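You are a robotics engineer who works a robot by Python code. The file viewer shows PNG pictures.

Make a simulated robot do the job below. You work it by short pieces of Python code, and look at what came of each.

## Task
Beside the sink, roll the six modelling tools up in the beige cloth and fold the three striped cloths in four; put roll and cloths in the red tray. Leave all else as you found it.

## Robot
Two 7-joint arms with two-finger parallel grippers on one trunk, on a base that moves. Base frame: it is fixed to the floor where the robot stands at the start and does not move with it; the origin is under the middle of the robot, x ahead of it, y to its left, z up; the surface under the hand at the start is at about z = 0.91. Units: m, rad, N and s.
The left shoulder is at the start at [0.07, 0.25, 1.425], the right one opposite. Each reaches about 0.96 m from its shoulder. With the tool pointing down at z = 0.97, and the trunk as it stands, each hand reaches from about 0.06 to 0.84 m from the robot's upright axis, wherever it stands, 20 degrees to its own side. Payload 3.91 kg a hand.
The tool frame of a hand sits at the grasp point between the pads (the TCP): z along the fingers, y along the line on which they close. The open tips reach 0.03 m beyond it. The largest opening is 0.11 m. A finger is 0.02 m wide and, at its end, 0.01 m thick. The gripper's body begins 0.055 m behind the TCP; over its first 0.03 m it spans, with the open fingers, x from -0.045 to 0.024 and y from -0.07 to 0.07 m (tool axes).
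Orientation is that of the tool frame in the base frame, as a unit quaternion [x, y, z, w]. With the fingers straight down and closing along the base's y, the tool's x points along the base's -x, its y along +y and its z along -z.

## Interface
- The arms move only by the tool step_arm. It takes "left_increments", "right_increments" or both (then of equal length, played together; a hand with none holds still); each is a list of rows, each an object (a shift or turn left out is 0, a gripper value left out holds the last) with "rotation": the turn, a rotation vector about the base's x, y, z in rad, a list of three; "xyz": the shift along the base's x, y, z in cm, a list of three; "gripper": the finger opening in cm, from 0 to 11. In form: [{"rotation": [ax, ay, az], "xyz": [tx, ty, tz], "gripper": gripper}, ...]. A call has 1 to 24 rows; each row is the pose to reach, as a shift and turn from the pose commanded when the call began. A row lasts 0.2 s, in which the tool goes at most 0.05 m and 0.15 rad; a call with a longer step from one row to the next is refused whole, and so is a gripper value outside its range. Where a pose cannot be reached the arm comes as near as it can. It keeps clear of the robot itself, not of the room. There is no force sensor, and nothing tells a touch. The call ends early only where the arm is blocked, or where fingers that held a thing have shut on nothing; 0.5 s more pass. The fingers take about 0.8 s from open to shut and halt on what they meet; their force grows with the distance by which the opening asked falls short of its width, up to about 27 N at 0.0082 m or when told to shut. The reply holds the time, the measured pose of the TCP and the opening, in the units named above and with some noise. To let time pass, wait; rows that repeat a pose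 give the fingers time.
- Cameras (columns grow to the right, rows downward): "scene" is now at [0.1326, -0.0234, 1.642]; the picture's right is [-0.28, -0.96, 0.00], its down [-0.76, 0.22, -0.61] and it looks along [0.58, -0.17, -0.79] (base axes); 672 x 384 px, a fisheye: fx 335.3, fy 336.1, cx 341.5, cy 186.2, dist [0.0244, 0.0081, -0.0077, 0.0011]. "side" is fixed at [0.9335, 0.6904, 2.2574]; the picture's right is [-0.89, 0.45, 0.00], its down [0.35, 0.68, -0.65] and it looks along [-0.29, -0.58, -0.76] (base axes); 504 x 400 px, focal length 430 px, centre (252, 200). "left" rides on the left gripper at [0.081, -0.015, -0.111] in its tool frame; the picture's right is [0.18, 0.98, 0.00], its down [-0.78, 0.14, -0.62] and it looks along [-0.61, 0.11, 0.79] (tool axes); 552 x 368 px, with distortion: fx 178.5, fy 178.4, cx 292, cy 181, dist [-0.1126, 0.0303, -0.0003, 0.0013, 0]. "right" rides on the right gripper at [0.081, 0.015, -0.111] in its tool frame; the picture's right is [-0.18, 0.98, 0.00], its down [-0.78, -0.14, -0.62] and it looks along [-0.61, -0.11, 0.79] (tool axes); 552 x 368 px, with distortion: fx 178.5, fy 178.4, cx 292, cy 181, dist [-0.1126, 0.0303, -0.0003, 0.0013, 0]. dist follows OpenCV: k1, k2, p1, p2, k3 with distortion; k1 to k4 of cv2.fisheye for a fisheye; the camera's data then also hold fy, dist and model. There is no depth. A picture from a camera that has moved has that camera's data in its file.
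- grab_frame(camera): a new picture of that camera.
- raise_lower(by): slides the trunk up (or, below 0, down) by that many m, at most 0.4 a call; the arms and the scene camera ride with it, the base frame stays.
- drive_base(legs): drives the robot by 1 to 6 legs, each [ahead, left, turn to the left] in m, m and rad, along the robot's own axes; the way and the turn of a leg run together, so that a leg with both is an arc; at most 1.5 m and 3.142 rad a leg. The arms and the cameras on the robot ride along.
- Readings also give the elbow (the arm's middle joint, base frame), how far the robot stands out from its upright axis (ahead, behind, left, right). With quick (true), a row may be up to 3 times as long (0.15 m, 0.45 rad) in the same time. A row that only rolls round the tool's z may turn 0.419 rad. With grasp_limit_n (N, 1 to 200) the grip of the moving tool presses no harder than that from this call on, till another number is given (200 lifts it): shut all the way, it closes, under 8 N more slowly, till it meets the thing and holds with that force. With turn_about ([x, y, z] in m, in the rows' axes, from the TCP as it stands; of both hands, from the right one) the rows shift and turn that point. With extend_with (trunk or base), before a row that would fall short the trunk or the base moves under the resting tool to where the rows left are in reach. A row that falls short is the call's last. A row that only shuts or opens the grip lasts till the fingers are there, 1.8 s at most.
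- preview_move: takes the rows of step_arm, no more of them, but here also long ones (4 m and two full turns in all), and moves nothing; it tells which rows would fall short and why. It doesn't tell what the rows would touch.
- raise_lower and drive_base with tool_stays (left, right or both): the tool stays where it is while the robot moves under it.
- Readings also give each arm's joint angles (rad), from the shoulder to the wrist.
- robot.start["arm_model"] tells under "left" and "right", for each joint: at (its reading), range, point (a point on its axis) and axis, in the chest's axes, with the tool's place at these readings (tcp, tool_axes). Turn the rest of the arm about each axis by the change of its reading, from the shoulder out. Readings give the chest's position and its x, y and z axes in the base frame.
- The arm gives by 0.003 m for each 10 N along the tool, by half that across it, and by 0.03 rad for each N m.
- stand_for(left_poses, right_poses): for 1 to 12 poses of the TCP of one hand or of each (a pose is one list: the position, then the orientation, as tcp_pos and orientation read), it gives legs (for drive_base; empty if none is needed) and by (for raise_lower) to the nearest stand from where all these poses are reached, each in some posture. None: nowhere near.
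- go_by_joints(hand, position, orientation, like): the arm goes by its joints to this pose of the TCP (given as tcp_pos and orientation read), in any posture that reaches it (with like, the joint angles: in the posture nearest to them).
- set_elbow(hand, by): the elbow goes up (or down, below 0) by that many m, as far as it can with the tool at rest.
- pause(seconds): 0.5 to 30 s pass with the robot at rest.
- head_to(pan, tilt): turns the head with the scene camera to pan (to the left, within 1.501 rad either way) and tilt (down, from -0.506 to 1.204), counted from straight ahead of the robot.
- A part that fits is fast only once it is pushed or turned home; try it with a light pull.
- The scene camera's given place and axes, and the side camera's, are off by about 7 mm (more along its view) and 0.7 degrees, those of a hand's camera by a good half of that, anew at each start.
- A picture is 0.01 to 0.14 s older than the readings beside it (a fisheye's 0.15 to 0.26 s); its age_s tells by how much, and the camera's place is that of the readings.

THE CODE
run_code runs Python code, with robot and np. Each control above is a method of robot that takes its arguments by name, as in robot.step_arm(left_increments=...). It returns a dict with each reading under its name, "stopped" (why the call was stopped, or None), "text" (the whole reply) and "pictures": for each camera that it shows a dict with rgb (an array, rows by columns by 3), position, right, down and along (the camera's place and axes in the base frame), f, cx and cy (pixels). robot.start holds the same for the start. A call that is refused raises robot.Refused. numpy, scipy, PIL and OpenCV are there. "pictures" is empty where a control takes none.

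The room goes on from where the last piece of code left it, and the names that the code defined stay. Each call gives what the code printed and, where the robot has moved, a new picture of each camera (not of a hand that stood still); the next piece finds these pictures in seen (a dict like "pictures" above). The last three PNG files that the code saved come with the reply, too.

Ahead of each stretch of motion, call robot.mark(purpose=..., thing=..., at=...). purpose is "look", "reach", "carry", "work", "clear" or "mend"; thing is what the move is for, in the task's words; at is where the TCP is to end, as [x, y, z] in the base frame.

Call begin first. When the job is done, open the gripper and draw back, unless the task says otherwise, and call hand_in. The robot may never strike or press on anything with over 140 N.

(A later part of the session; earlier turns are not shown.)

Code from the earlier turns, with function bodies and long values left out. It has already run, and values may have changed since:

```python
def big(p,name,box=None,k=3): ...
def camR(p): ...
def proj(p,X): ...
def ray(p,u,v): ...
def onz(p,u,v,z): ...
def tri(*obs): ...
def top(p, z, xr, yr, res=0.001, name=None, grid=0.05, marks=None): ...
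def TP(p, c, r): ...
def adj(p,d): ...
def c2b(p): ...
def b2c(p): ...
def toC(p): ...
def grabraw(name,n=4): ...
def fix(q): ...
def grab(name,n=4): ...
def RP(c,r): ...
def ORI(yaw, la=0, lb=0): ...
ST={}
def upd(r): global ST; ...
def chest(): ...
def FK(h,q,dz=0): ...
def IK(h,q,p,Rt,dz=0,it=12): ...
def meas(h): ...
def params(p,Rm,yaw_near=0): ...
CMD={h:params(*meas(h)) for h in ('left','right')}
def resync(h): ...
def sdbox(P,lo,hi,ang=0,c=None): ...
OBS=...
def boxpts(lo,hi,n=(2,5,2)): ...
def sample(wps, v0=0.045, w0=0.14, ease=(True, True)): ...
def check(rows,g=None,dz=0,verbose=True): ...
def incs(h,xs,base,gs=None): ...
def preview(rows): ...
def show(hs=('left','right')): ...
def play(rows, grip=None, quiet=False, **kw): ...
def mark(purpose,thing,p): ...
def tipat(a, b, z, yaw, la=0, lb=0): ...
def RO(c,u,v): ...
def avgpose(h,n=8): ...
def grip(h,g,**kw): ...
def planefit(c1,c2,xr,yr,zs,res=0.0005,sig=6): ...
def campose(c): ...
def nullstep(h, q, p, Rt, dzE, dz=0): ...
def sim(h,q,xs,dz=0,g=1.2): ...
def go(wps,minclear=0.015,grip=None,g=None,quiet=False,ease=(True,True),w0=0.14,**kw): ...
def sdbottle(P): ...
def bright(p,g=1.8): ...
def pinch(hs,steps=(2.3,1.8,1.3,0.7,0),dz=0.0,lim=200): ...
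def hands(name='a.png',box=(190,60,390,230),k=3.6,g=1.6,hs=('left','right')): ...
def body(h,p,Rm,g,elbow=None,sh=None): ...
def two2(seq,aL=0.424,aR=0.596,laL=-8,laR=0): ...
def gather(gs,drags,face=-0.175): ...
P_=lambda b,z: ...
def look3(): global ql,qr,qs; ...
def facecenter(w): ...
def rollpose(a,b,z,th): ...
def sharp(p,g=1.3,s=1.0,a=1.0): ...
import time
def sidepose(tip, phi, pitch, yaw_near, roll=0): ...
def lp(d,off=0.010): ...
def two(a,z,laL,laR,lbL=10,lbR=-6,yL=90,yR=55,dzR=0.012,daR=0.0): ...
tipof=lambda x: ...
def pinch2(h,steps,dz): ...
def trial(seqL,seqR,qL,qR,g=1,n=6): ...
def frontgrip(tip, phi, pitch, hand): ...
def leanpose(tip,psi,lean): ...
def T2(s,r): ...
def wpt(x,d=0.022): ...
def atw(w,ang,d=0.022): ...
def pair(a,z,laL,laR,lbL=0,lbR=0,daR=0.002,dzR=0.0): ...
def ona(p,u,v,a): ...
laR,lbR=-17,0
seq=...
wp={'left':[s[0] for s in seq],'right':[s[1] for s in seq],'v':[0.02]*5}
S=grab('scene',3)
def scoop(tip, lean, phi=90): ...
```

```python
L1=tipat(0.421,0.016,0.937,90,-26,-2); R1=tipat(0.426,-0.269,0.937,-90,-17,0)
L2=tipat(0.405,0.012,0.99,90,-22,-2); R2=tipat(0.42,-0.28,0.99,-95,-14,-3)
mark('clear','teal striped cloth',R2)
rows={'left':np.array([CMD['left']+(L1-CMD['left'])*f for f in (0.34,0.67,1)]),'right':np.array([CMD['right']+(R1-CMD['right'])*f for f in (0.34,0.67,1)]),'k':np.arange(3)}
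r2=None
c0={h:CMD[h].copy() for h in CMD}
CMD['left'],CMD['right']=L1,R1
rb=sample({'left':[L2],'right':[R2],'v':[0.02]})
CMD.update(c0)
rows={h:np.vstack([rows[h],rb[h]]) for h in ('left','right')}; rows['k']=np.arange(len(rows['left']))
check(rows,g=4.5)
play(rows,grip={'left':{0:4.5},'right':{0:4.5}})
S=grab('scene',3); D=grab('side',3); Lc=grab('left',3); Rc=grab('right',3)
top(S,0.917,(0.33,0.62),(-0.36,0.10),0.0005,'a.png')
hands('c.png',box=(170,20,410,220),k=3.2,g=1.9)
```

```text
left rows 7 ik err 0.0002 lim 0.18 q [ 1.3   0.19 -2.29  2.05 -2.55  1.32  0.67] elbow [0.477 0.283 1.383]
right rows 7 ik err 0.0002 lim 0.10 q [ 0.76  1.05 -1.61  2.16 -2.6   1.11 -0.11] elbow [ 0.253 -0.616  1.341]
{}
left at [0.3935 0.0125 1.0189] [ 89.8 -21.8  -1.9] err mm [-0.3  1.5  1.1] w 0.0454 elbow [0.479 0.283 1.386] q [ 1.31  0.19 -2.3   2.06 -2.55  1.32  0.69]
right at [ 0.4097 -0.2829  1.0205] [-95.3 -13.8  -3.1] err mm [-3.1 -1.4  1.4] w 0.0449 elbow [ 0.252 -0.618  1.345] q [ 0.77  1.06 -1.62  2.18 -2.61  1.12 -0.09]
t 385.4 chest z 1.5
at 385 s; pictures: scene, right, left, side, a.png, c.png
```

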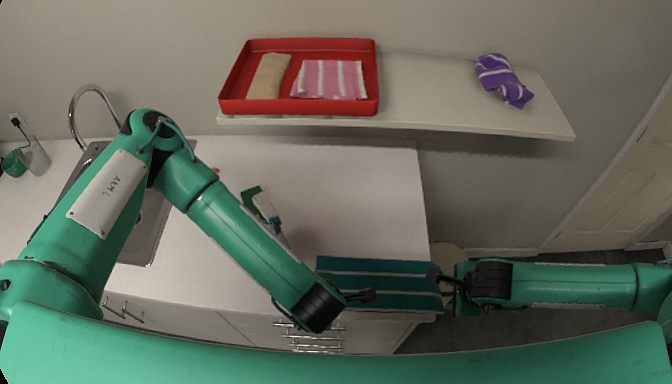

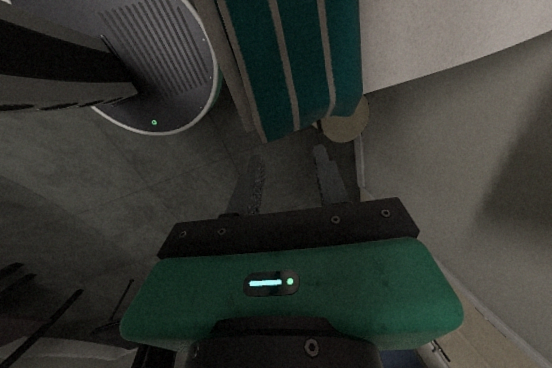

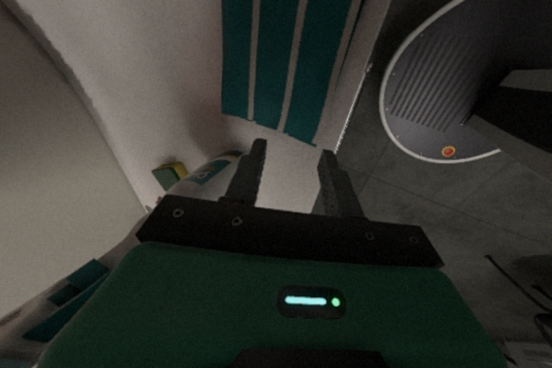

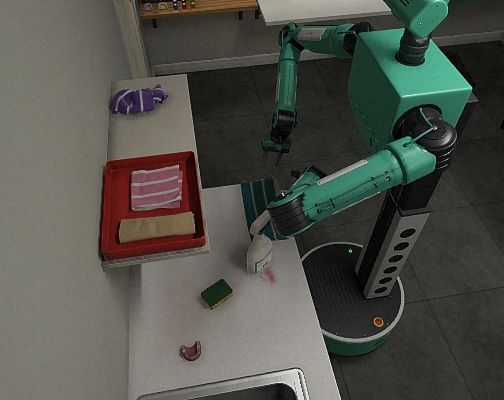

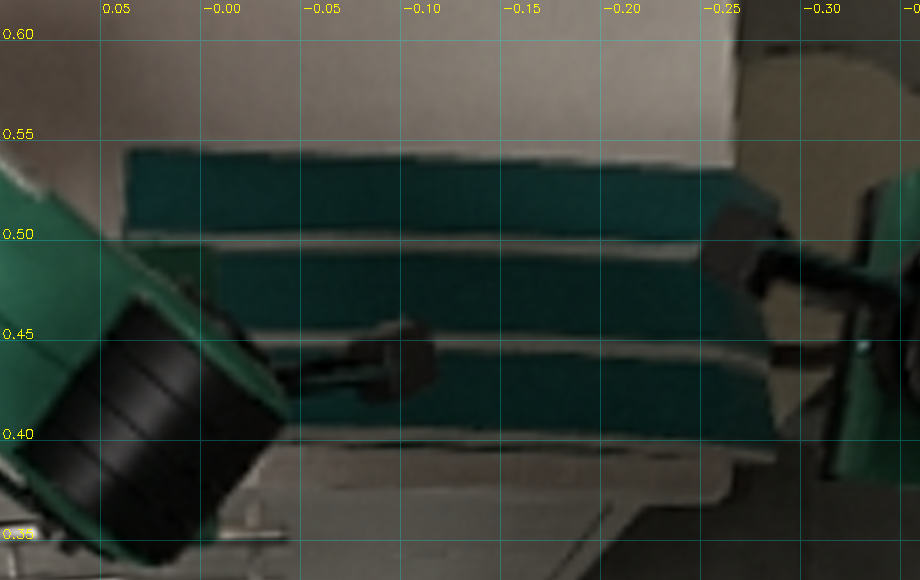

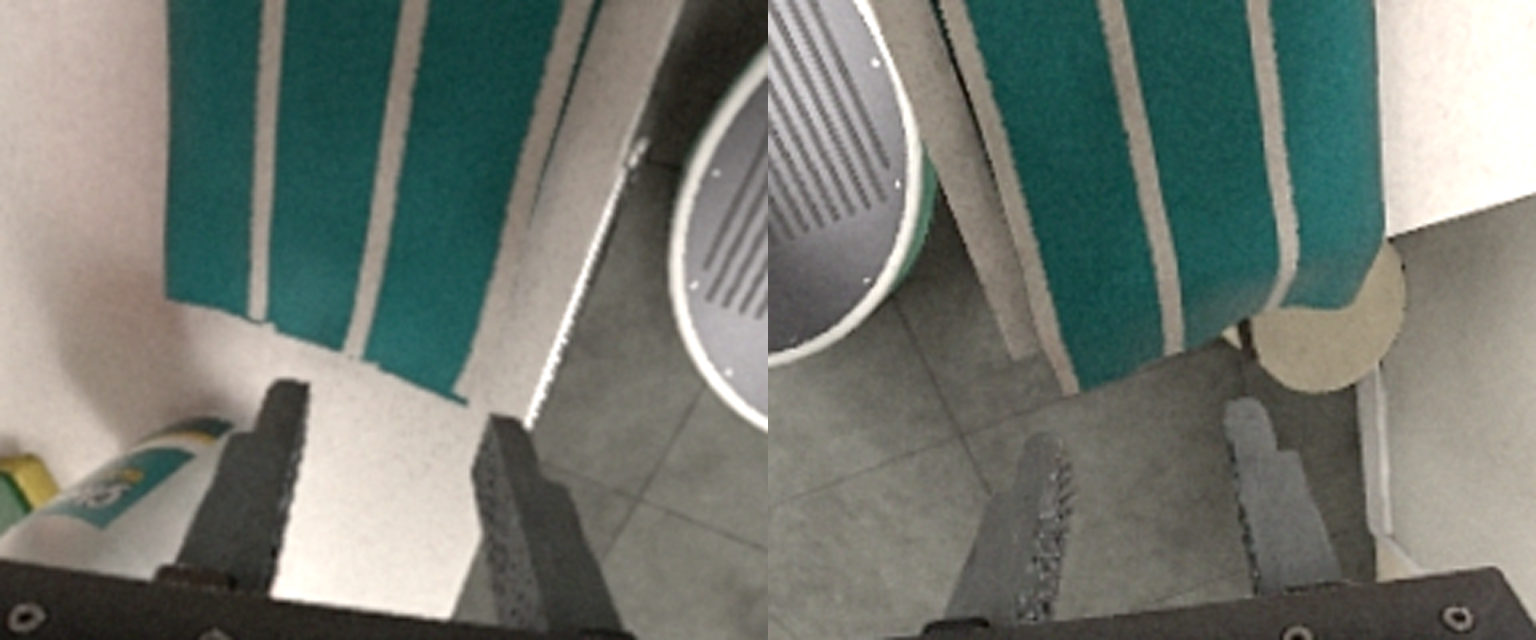

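```python
P=scoop((0.414,-0.315,0.905),76)
WR=[tipat(0.417,-0.32,0.985,-130,-7,-30),tipat(0.415,-0.335,0.94,-162,-2,-58),P]
Lw=sidepose((0.46,-0.03,1.29),-72,20,120); print(Lw.round(2))
WL=[tipat(0.395,0.0,1.09,92,-15,0),tipat(0.41,-0.03,1.21,100,-15,28),Lw]
wp={'left':WL,'right':WR,'v':[0.04]*3}
rows=sample(wp); res=check(rows,g=5); r=robot.preview_move(**{h+'_increments':incs(h,rows[h],CMD[h]) for h in ('left','right')}); print(r['text'][:200])
```

```text
[  0.45  -0.     1.3  108.   -21.63  66.57]
left rows 18 ik err 0.0002 lim 0.08 q [ 1.23  0.93 -1.67  2.36 -2.65  0.31  0.72] elbow [0.337 0.529 1.413]
right rows 18 ik err 0.0001 lim 0.30 q [ 0.4   0.91 -1.35  1.13 -0.28  1.17 -0.93] elbow [ 0.209 -0.584  1.262]
{}
every row is in reach
at 385 s; pictures: scene, side
```

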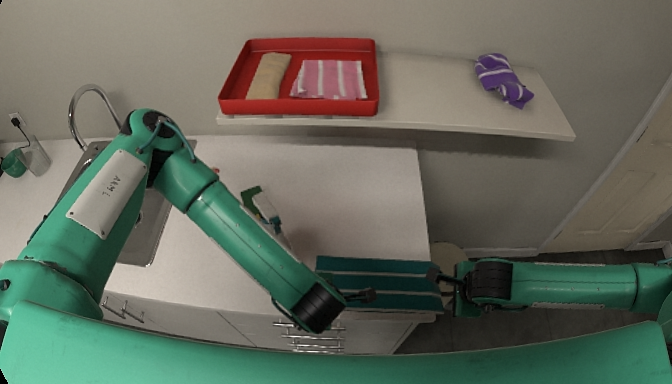

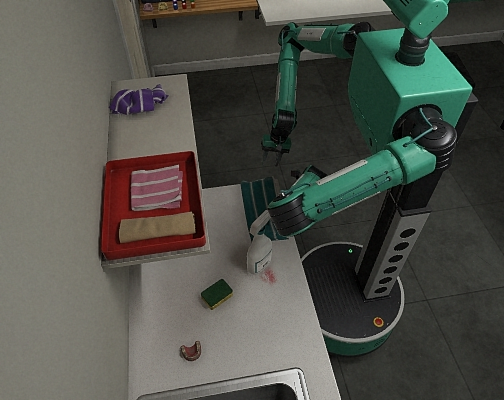

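```python
Lw=sidepose((0.49,-0.03,1.29),-86,22,120); print(Lw.round(2))
WL=[tipat(0.395,0.0,1.09,91,-15,0),tipat(0.42,-0.03,1.21,92,-10,28),Lw]
wp={'left':WL,'right':WR,'v':[0.04]*3}
rows=sample(wp); res=check(rows,g=5); r=robot.preview_move(**{h+'_increments':incs(h,rows[h],CMD[h]) for h in ('left','right')}); print(r['text'][:200])
if 'every row' in r['text']:
    mark('reach','teal striped cloth',scoop((0.414,-0.266,0.915),80))
    go(wp,g=5,grip={'left':{3:3.6},'right':{3:5.5}})
    S=grab('scene',3); D=grab('side',3); Lc=grab('left',3); Rc=grab('right',4)
    big(sharp(S,1.6),'a.png',(400,240,500,340),9)
    big(sharp(Rc,2.0),'c.png',(190,20,390,220),5)
```

```text
[ 0.49 -0.    1.3  94.   -4.74 67.83]
left rows 18 ik err 0.0001 lim 0.16 q [ 1.36  0.89 -1.71  2.16 -1.12  0.29 -0.78] elbow [0.359 0.518 1.442]
right rows 18 ik err 0.0001 lim 0.30 q [ 0.4   0.91 -1.35  1.13 -0.28  1.17 -0.93] elbow [ 0.209 -0.584  1.262]
{}
every row is in reach
left rows 18 ik err 0.0001 lim 0.16 q [ 1.36  0.89 -1.71  2.16 -1.12  0.29 -0.78] elbow [0.359 0.518 1.442]
right rows 18 ik err 0.0001 lim 0.30 q [ 0.4   0.91 -1.35  1.13 -0.28  1.17 -0.93] elbow [ 0.209 -0.584  1.262]
{}
left at [ 0.4874 -0.0017  1.3017] [94.5 -4.7 67.8] err mm [-0.7  0.5  0.5] w 0.0362 elbow [0.358 0.521 1.442] q [ 1.36  0.89 -1.71  2.17 -1.16  0.28 -0.74]
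right at [ 0.412  -0.3456  0.9139] [-1.801e+02  1.000e-01 -7.580e+01] err mm [-2.  -1.5  1.6] w 0.0547 elbow [ 0.204 -0.587  1.265] q [ 0.38  0.93 -1.33  1.15 -0.29  1.16 -0.92]
t 390.2 chest z 1.4996
at 390 s; pictures: scene, right, left, side, a.png, c.png
```

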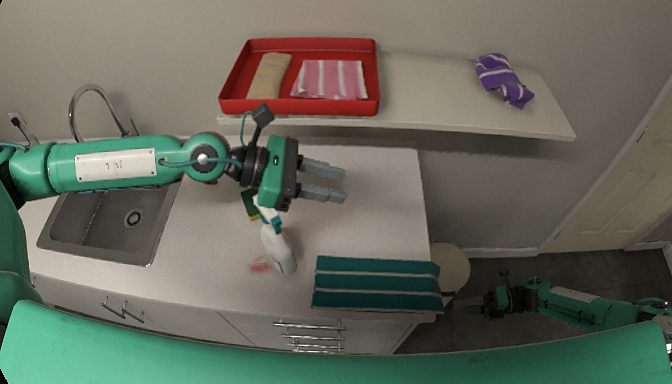

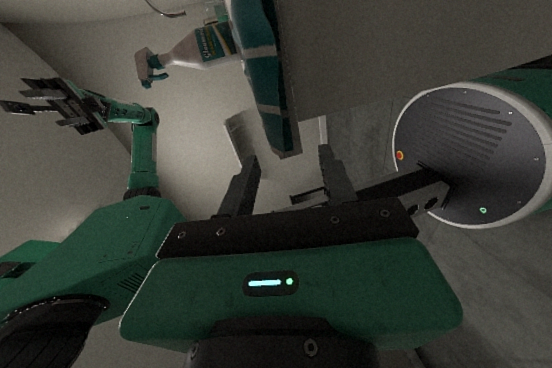

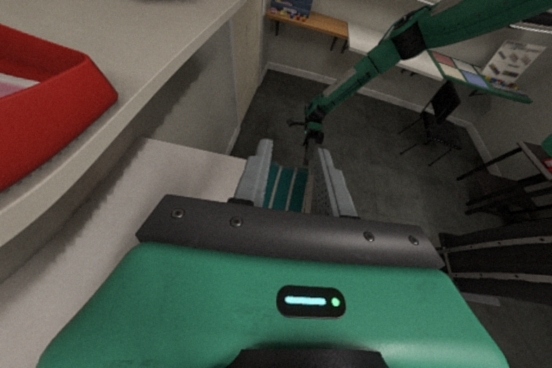

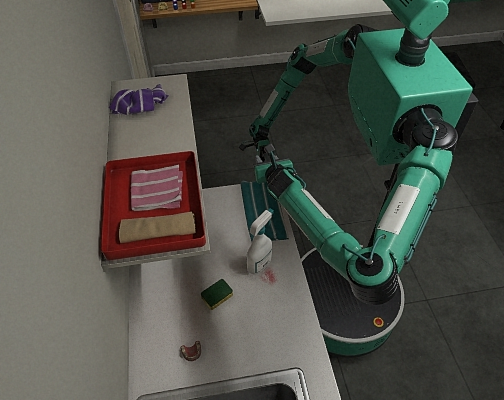

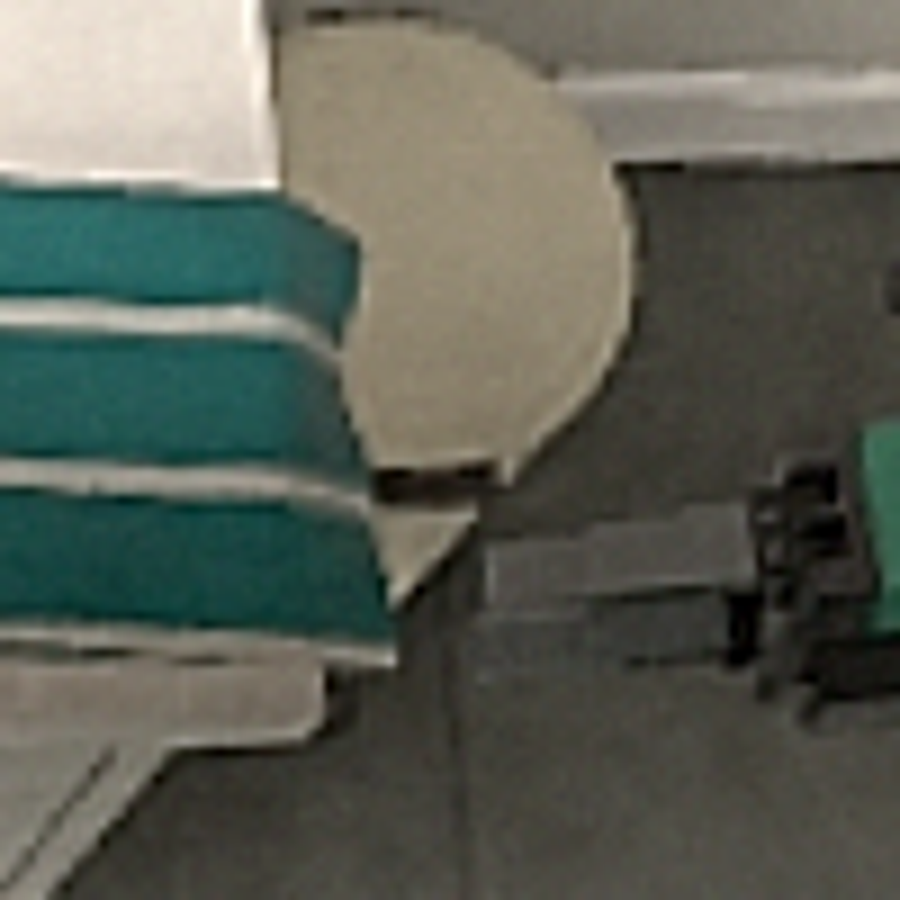

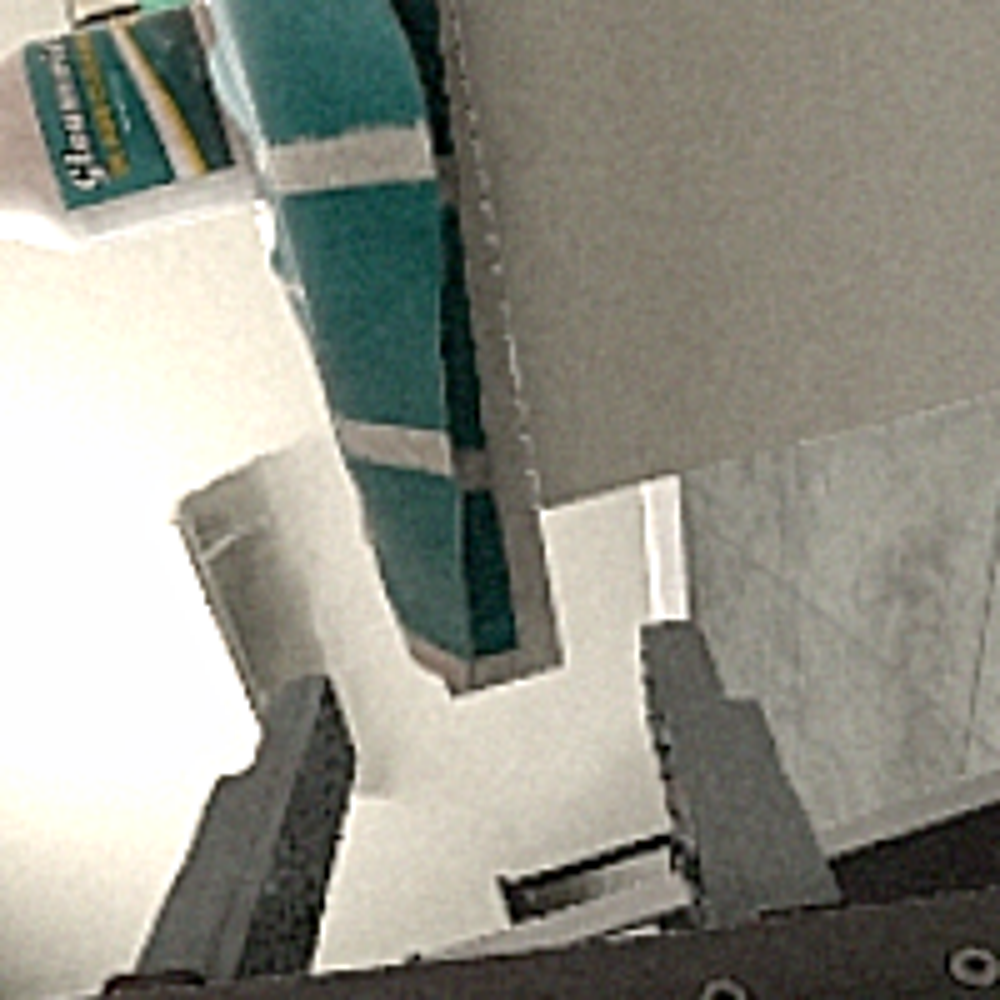

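```python
def onb(p,u,v,b):
    d=ray(p,u,v); return p['position']+d*(b-p['position'][1])/d[1]
xm,Rm=meas('right'); tm=xm+0.03*Rm[:,2]; print('tip',tm.round(4),'y',Rm[:,1].round(2))
for s in (-1,1):
    X=tm+s*Rm[:,1]*0.0275+0.009*Rm[:,0]; print(X.round(3),proj(S,X),proj(Rc,X))
o2=np.array([-1.5,-1.5])
print('top corner',tri((S,443.9,313.9-3.0),(Rc,283.6+1.5,157.6+1.5)))
print('counter corner top',onb(Rc,281+1.5,158.6+1.5,-0.261),'bottom',onb(Rc,302.6+1.5,153+1.5,-0.261))
for a in (0.397,0.401,0.405): print('bottom corner',ona(Rc,293.4+1.5,149.4+1.5,a).round(4),'top',ona(Rc,283.6+1.5,157.6+1.5,a).round(4))
for a in (0.445,0.45): print('stripe bottom',ona(Rc,190+486/5+1.5,20+468/5+1.5,a).round(4),'top',ona(Rc,190+453/5+1.5,20+452/5+1.5,a).round(4))
big(sharp(Rc,2.0),'c.png',(250,90,330,180),12)
```

```text
tip [ 0.4119 -0.3165  0.9066] y [-0.   -0.24 -0.97]
[ 0.421 -0.31   0.933] [[452.8132356  299.05256667]] [[257.79282872 156.35318716]]
[ 0.421 -0.323  0.88 ] [[451.63497737 305.45103139]] [[319.19472124 146.71845376]]
top corner (array([ 0.3989, -0.2911,  0.908 ]), [0.0007, 0.0007])
counter corner top [ 0.38191925 -0.261       0.9087418 ] bottom [ 0.38112553 -0.261       0.88031348]
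bottom corner [ 0.397  -0.2746  0.8933] top [ 0.397  -0.2865  0.9076]
bottom corner [ 0.401  -0.282   0.8946] top [ 0.401  -0.2934  0.9083]
bottom corner [ 0.405  -0.2894  0.8958] top [ 0.405  -0.3003  0.9089]
stripe bottom [ 0.445  -0.2946  0.896 ] top [ 0.445  -0.2793  0.8992]
stripe bottom [ 0.45   -0.3108  0.8987] top [ 0.45   -0.297   0.9016]
at 390 s; pictures: c.png
```

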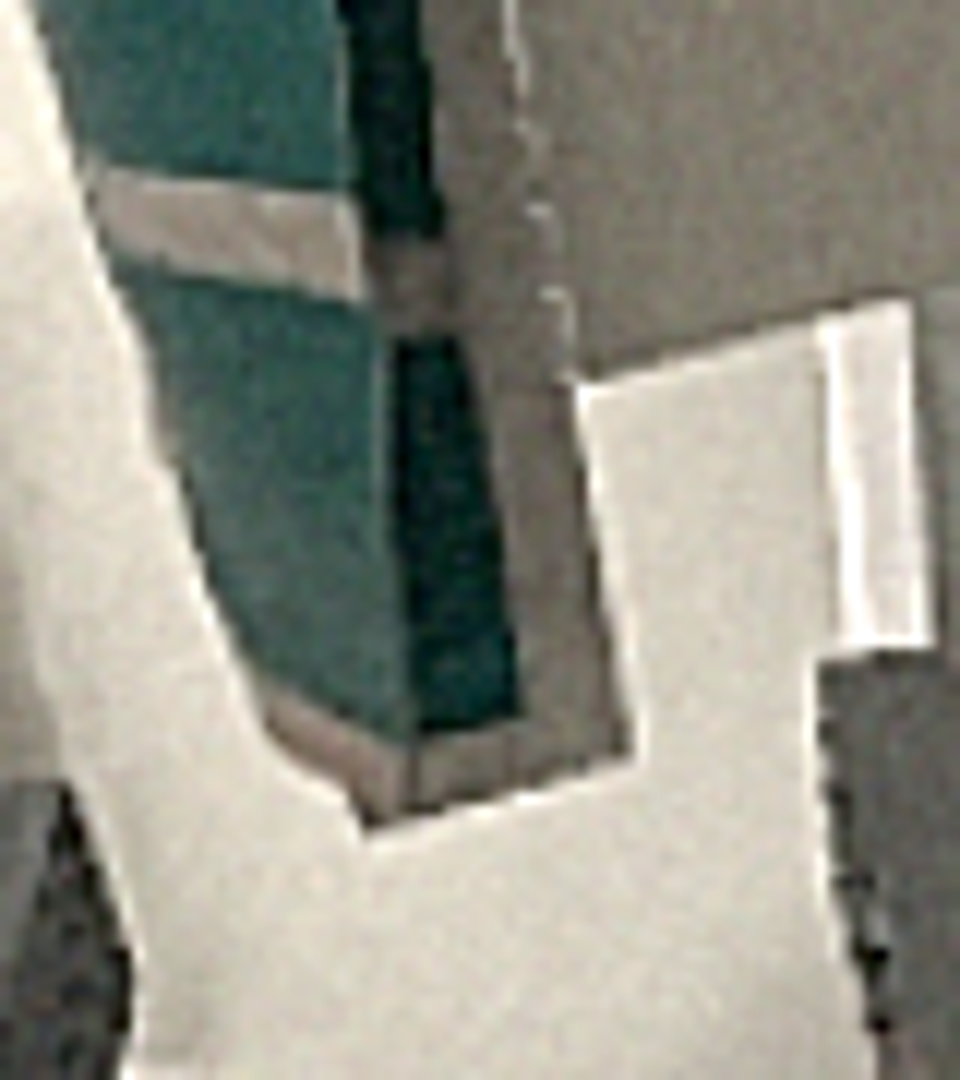

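```python
print('counter corner',tri((S,436.1,319.4-3),(Rc,280.4+1.5,159.6+1.5)))
RcA=Rc
P=scoop((0.438,-0.277,0.9105),96); print(P.round(3))
P0=scoop((0.428,-0.305,0.909),90)
wp={'right':[P0,P],'v':[0.02,0.015]}
rows=sample(wp); check(rows,g=6); r=robot.preview_move(right_increments=incs('right',rows['right'],CMD['right'])); print(r['text'][:200])
if 'every row' in r['text']:
    go(wp,g=6,grip={'right':{0:6.2}})
    S=grab('scene',3); Rc=grab('right',4)
    big(sharp(S,1.6),'a.png',(400,240,500,340),9)
    big(sharp(Rc,2.0),'c.png',(220,60,380,220),6)
```

```text
counter corner (array([ 0.3844, -0.2686,  0.9102]), [0.0007, 0.0007])
[   0.438   -0.307    0.907 -180.      -0.     -96.   ]
right rows 5 ik err 0.0000 lim 0.42 q [ 0.39  0.65 -1.28  0.75 -0.17  1.58 -0.98] elbow [ 0.235 -0.506  1.198]
{}
every row is in reach
right rows 5 ik err 0.0000 lim 0.42 q [ 0.39  0.65 -1.28  0.75 -0.17  1.58 -0.98] elbow [ 0.235 -0.506  1.198]
{}
right at [ 0.4357 -0.3079  0.909 ] [-180.2   -0.   -95.9] err mm [-2.3 -1.   1.6] w 0.0619 elbow [ 0.229 -0.514  1.2  ] q [ 0.38  0.67 -1.26  0.79 -0.18  1.56 -0.98]
t 391.7 chest z 1.4996
at 392 s; pictures: scene, right, side, a.png, c.png
```

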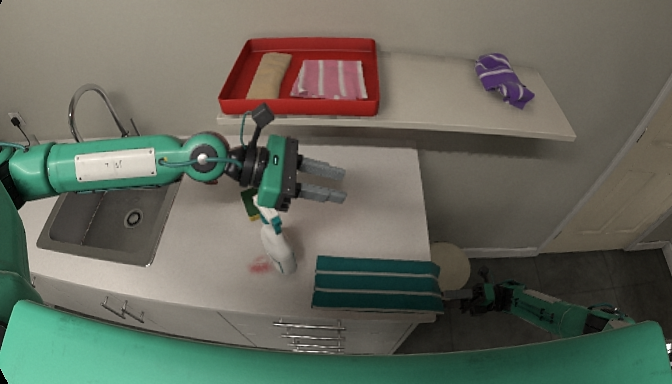

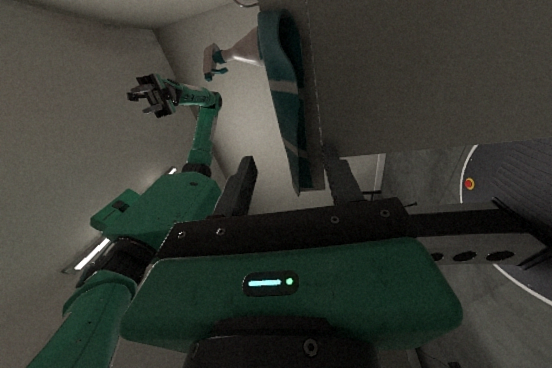

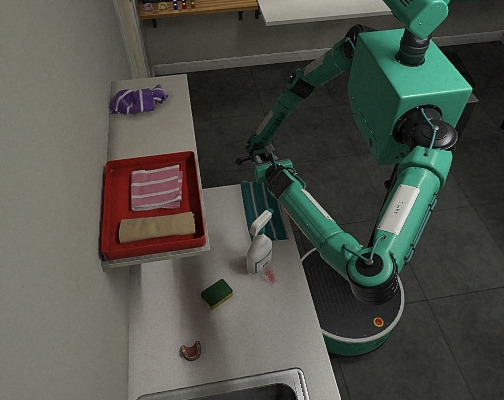

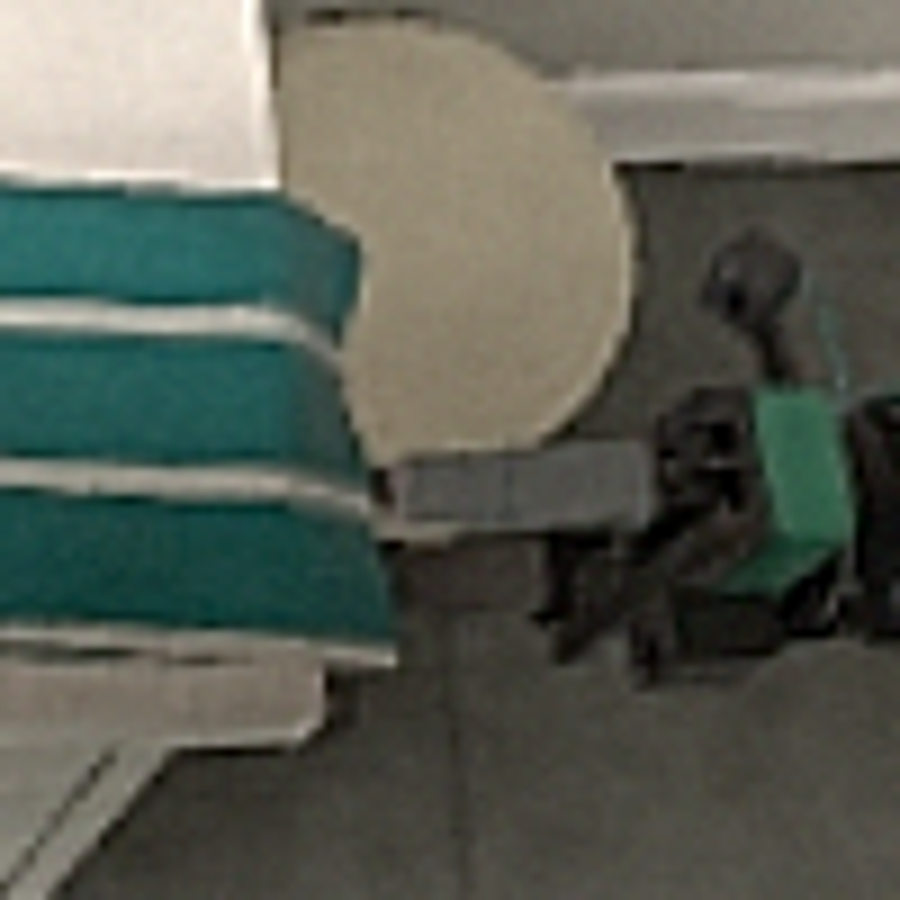

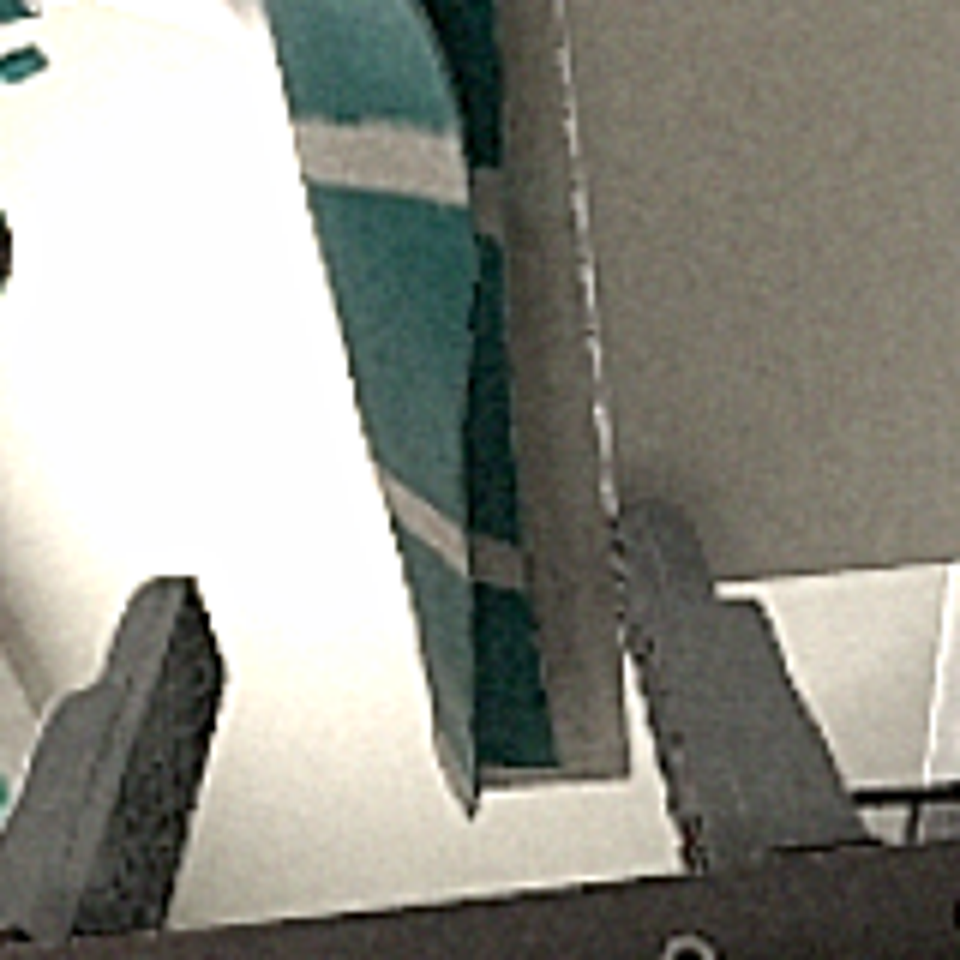

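```python
def T3(A,B): return tri((RcA,A[0]+1,A[1]+1),(Rc,B[0]+1,B[1]+1))
print('counter bottom corner',T3((302.9,153.1),(324.5,189.2)))
print('bottom flap corner',T3((293.3,149.8),(313,187.5)))
print('top corner',T3((284.3,157),(298.7,196.3)))
print('bottom stripe end',T3((287.9,114.2),(307.5,155)))
print('top stripe end',T3((279.7,110.9),(298,152.5)))
xm,Rm=meas('right'); tm=xm+0.03*Rm[:,2]
for s in (-1,1):
    X=tm+s*Rm[:,1]*0.031+0.009*Rm[:,0]; print(X.round(4),proj(S,X),proj(Rc,X))
for z in (0.878,0.88,0.882): print(z,onz(Rc,220+580/6+1,60+210/6+1,z).round(4))
```

```text
counter bottom corner (array([ 0.3851, -0.2659,  0.8821]), [0.0006, 0.0006])
bottom flap corner (array([ 0.3975, -0.2752,  0.894 ]), [0.0002, 0.0002])
top corner (array([ 0.4   , -0.2896,  0.9074]), [0.0001, 0.0001])
bottom stripe end (array([ 0.4414, -0.2836,  0.8938]), [0.0001, 0.0001])
top stripe end (array([ 0.4471, -0.2872,  0.9011]), [0.0006, 0.0006])
[ 0.4448 -0.2813  0.9429] [[442.16002439 289.16014626]] [[253.69186587 157.01551259]]
[ 0.4446 -0.2748  0.8812] [[433.57983662 297.37905902]] [[322.80840821 146.1022441 ]]
0.878 [ 0.5517 -0.5611  0.878 ]
0.88 [ 0.5143 -0.3974  0.88  ]
0.882 [ 0.4769 -0.2337  0.882 ]
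at 392 s; pictures: none, as the robot has not moved
```

```python
spec=[(0.440,-0.2725,0.9115,6.2),(0.441,-0.270,0.912,5.2),(0.440,-0.2695,0.9125,4.3),(0.435,-0.269,0.9125,3.5),(0.429,-0.2685,0.9125,2.8),(0.423,-0.268,0.9125,2.1),(0.418,-0.2675,0.9125,1.5),(0.416,-0.267,0.9125,1.5)]
rows={'right':np.array([scoop(s[:3],96) for s in spec]),'k':np.arange(len(spec))}
play(rows,grip={'right':{i:s[3] for i,s in enumerate(spec)}})
Rc=grab('right',4); big(sharp(Rc,2.0),'b.png',(220,60,380,220),6)
S=grab('scene',3); big(sharp(S,1.6),'a.png',(400,240,500,340),9)
```

```text
right at [ 0.4135 -0.2982  0.9103] [-1.804e+02  1.000e-01 -9.590e+01] err mm [-2.5 -1.3  0.9] w 0.0149 elbow [ 0.214 -0.525  1.204] q [ 0.34  0.71 -1.26  0.89 -0.18  1.5  -0.99]
t 393.6 chest z 1.4996
at 394 s; pictures: scene, right, side, b.png, a.png
```

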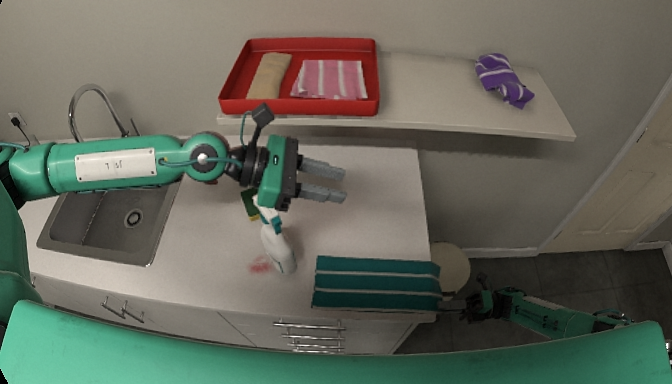

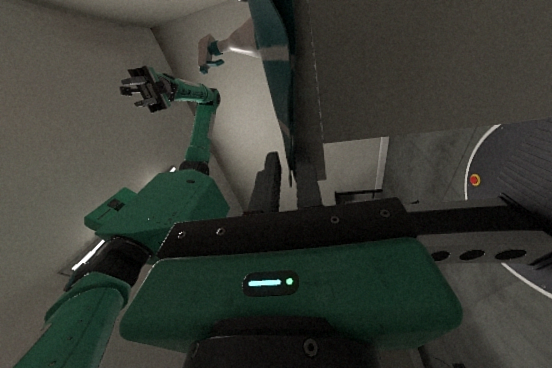

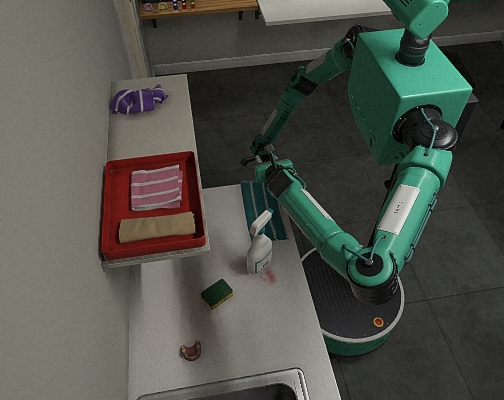

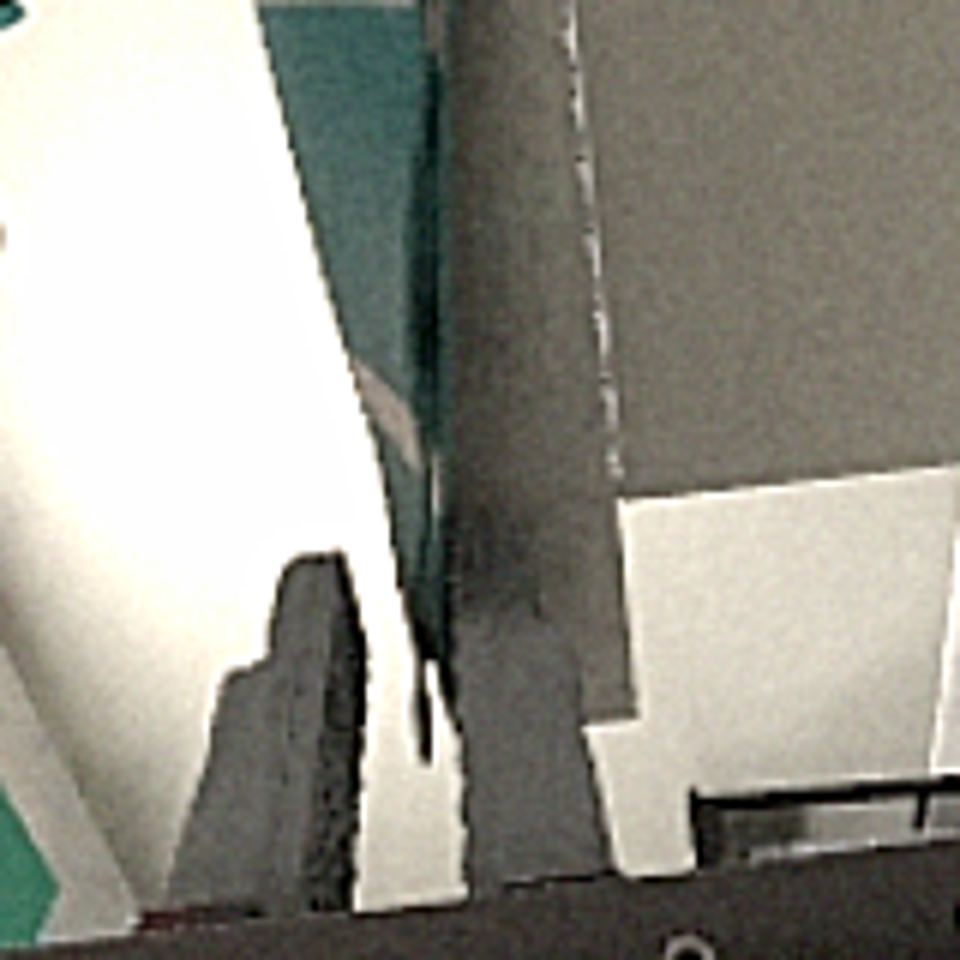

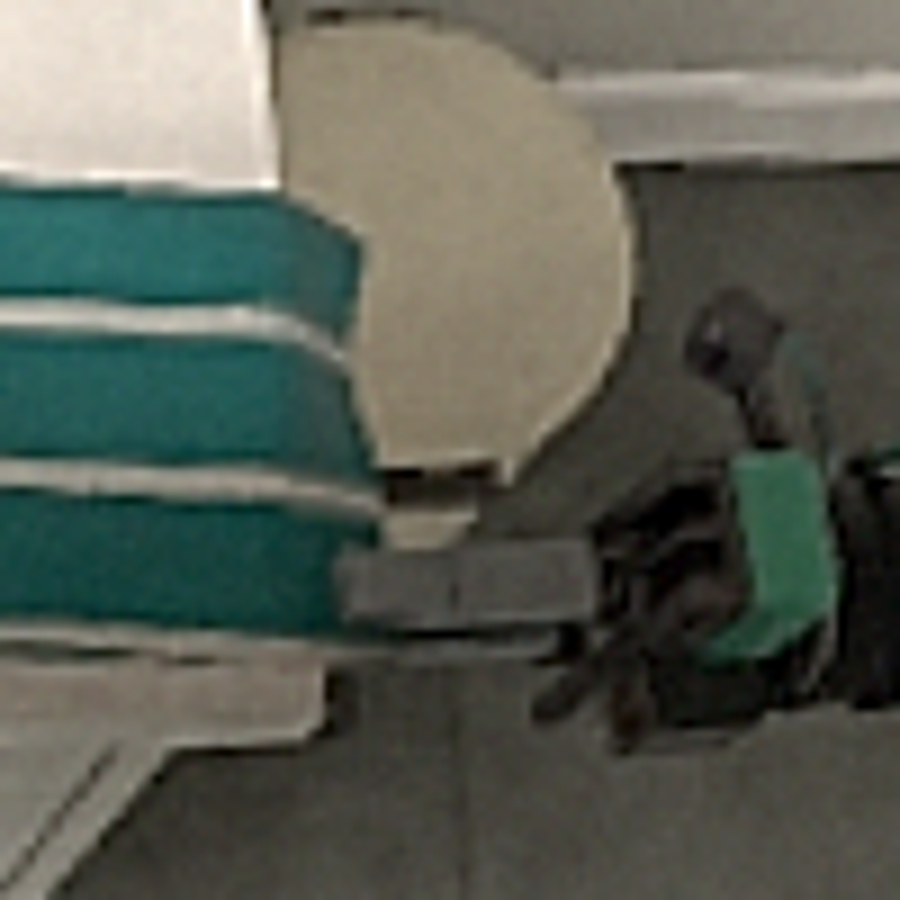

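```python
grip('right',0)
WR=[tipat(0.416,-0.265,0.95,-180,0,-86),tipat(0.425,-0.235,1.06,-170,0,-56),tipat(0.45,-0.195,1.20,-140,0,-24),tipat(0.48,-0.195,1.32,-108,0,0),tipat(0.50,-0.21,1.41,-90,0,16)]
wp={'right':WR,'v':[0.025,0.035,0.035,0.03,0.025]}
rows=sample(wp); check(rows); r=robot.preview_move(right_increments=incs('right',rows['right'],CMD['right'])); print(r['text'][:200])
```

```text
grip [0.0029] None
right rows 21 ik err 0.0002 lim 0.16 q [ 1.93  0.66 -1.65  2.05 -1.31  1.85 -0.2 ] elbow [ 0.41  -0.509  1.615]
{}
every row is in reach
at 395 s; pictures: scene, right, side
```

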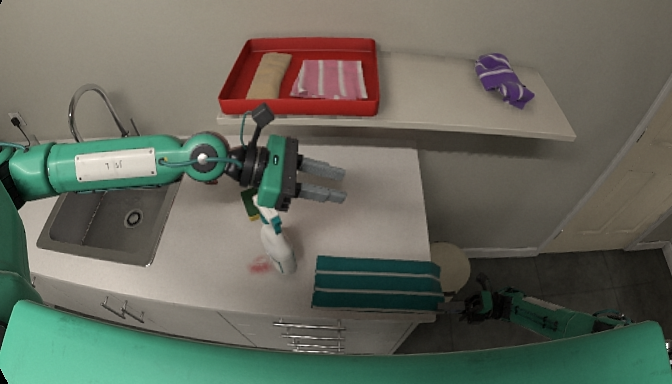

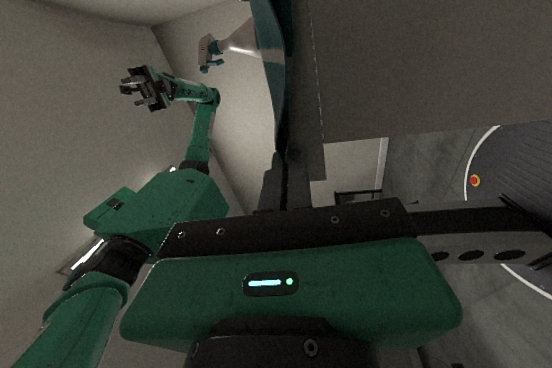

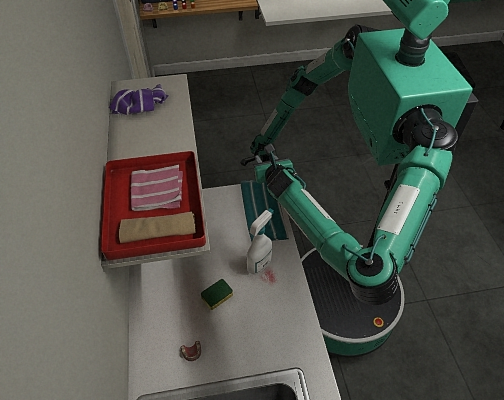

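```python
WR[-1]=tipat(0.50,-0.21,1.40,-90,0,20)
wp={'right':WR,'v':[0.025,0.035,0.035,0.03,0.025]}
mark('carry','teal striped cloth',WR[-1])
go(wp)
time.sleep(2.0)
S=grab('scene',2); D=grab('side',2); Lc=grab('left',3)
big(sharp(S),'a.png',(330,60,510,270),5)
big(sharp(D),'b.png',(200,60,320,210),6)
hands('c.png',box=(170,0,410,220),k=3.2,g=1.7)
```

```text
right rows 21 ik err 0.0002 lim 0.14 q [ 1.94  0.63 -1.7   2.04 -1.32  1.86 -0.18] elbow [ 0.417 -0.496  1.62 ]
{}
right at [ 0.4973 -0.2007  1.4293] [-90.3  -0.2  20. ] err mm [-2.7 -1.   1.1] w 0.0029 elbow [ 0.412 -0.497  1.631] q [ 1.98  0.63 -1.73  2.07 -1.3   1.84 -0.16]
t 399.8 chest z 1.4991
at 403 s; pictures: scene, right, side, a.png, b.png, c.png
```

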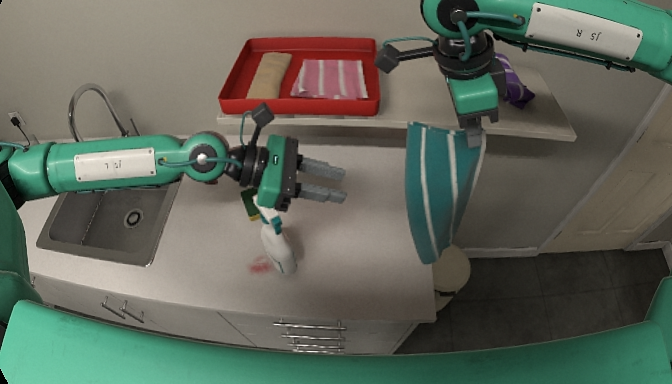

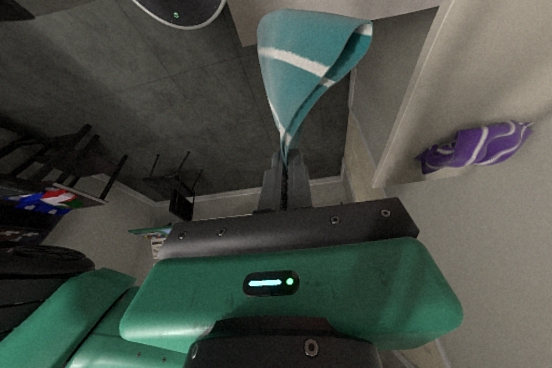

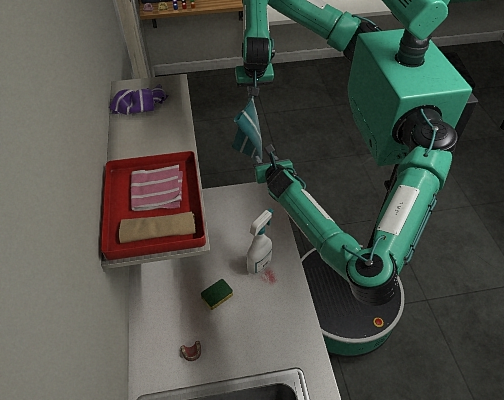

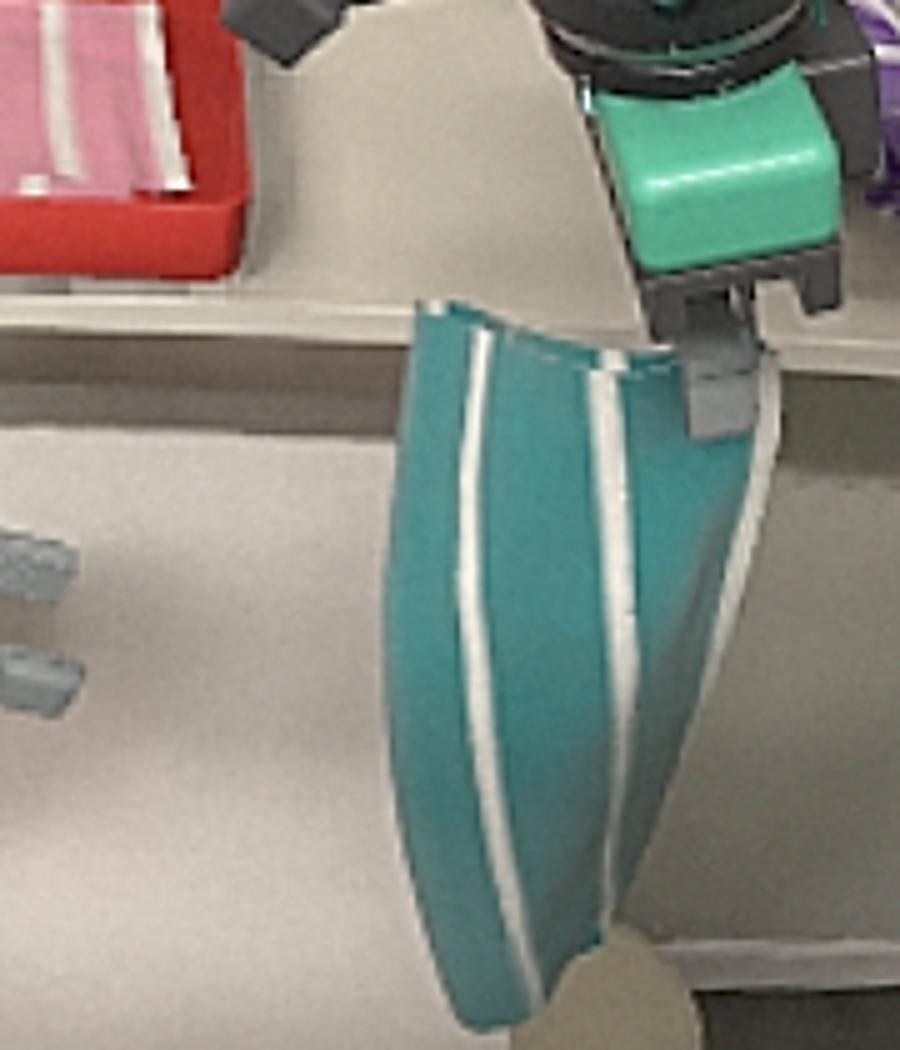

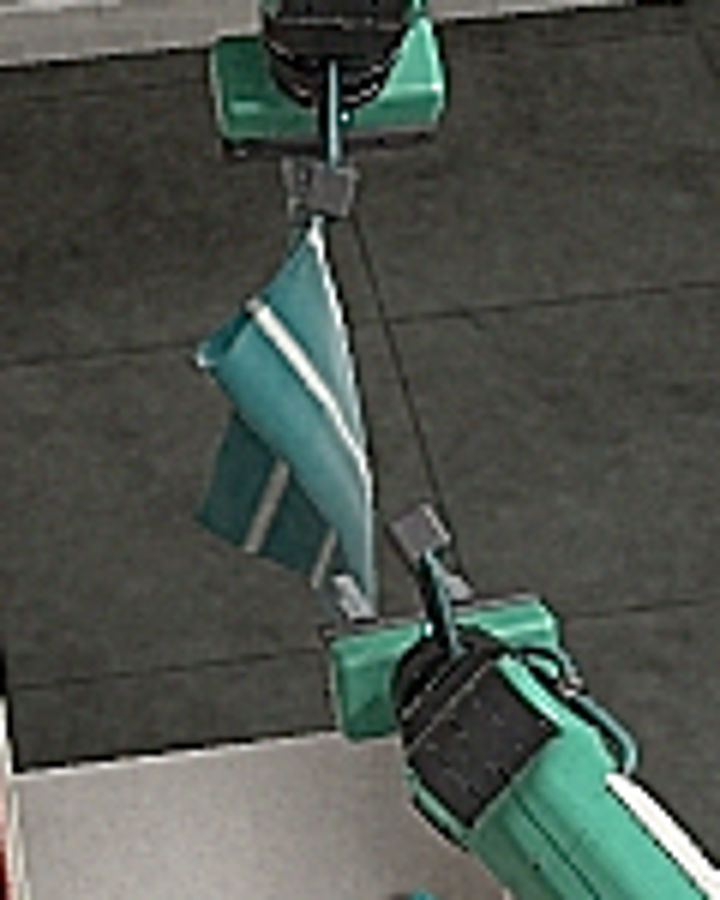

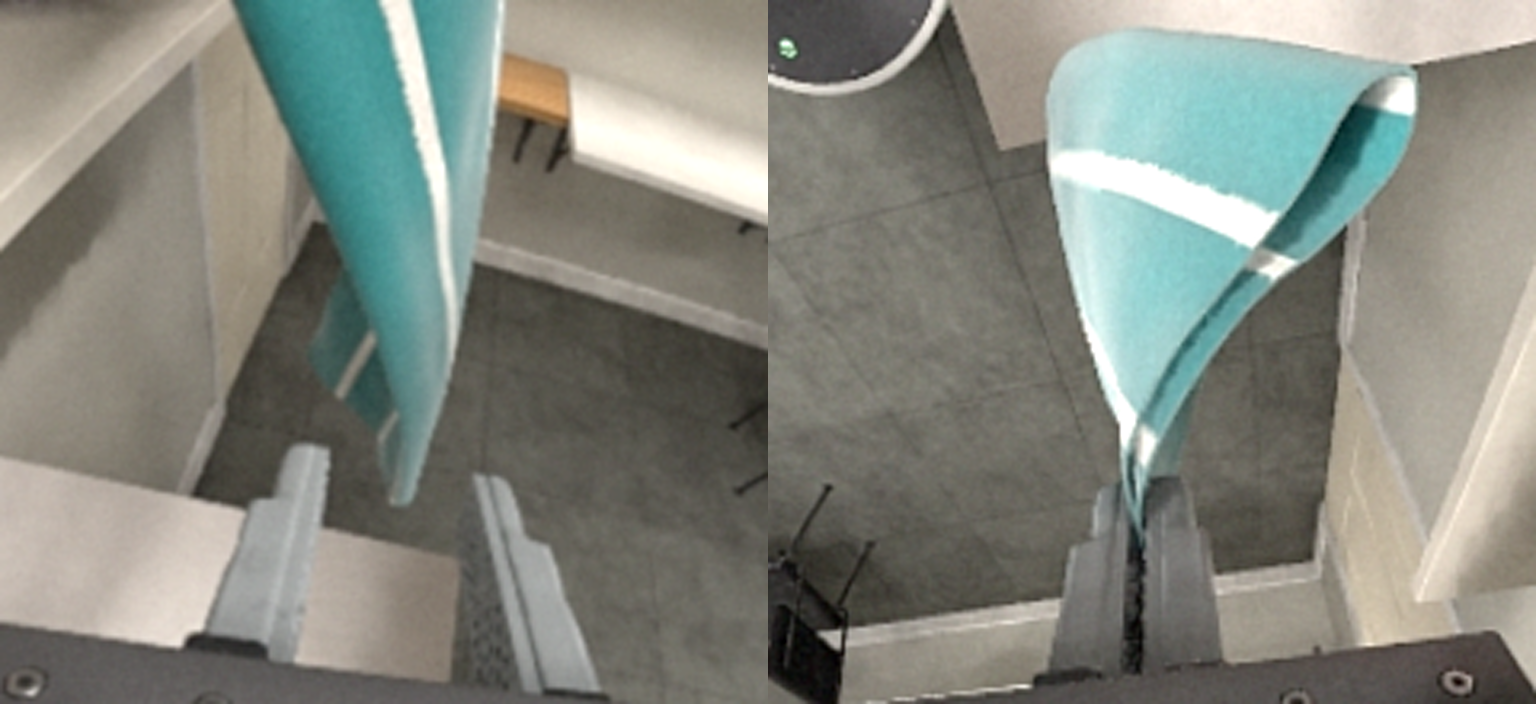

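```python
time.sleep(1.0)
S=grab('scene',2); D=grab('side',2); Rc=grab('right',3)
big(sharp(S),'a.png',(395,100,495,170),10)
big(sharp(Rc,1.5),'b.png',(250,0,390,170),6)
t=tipof(CMD['right']); print(t,proj(S,t),proj(D,t),proj(Rc,t))
print('corner',tri((S,415,120-3),(D,233.3,119.7),(Rc,367.5+1,21.3+1)), tri((S,415,120-3),(Rc,367.5+1,21.3+1)))
print('stripe2 top',tri((S,427,126-3),(Rc,329+1,67+1)))
print('stripe1 top',tri((S,450.6,134.4-3),(Rc,286+1,130+1)))
```

```text
[ 0.5  -0.21  1.4 ] [[470.98212226 137.92992218]] [[250.14922447  95.42094174]] [[292.03099136 158.28920789]]
corner (array([ 0.5668, -0.1321,  1.3725]), [0.0073, 0.001, 0.0074]) (array([ 0.5638, -0.131 ,  1.3761]), [0.0072, 0.0072])
stripe2 top (array([ 0.5387, -0.1474,  1.3862]), [0.0049, 0.0049])
stripe1 top (array([ 0.5029, -0.1757,  1.4051]), [0.0026, 0.0026])
at 403 s; pictures: a.png, b.png
```

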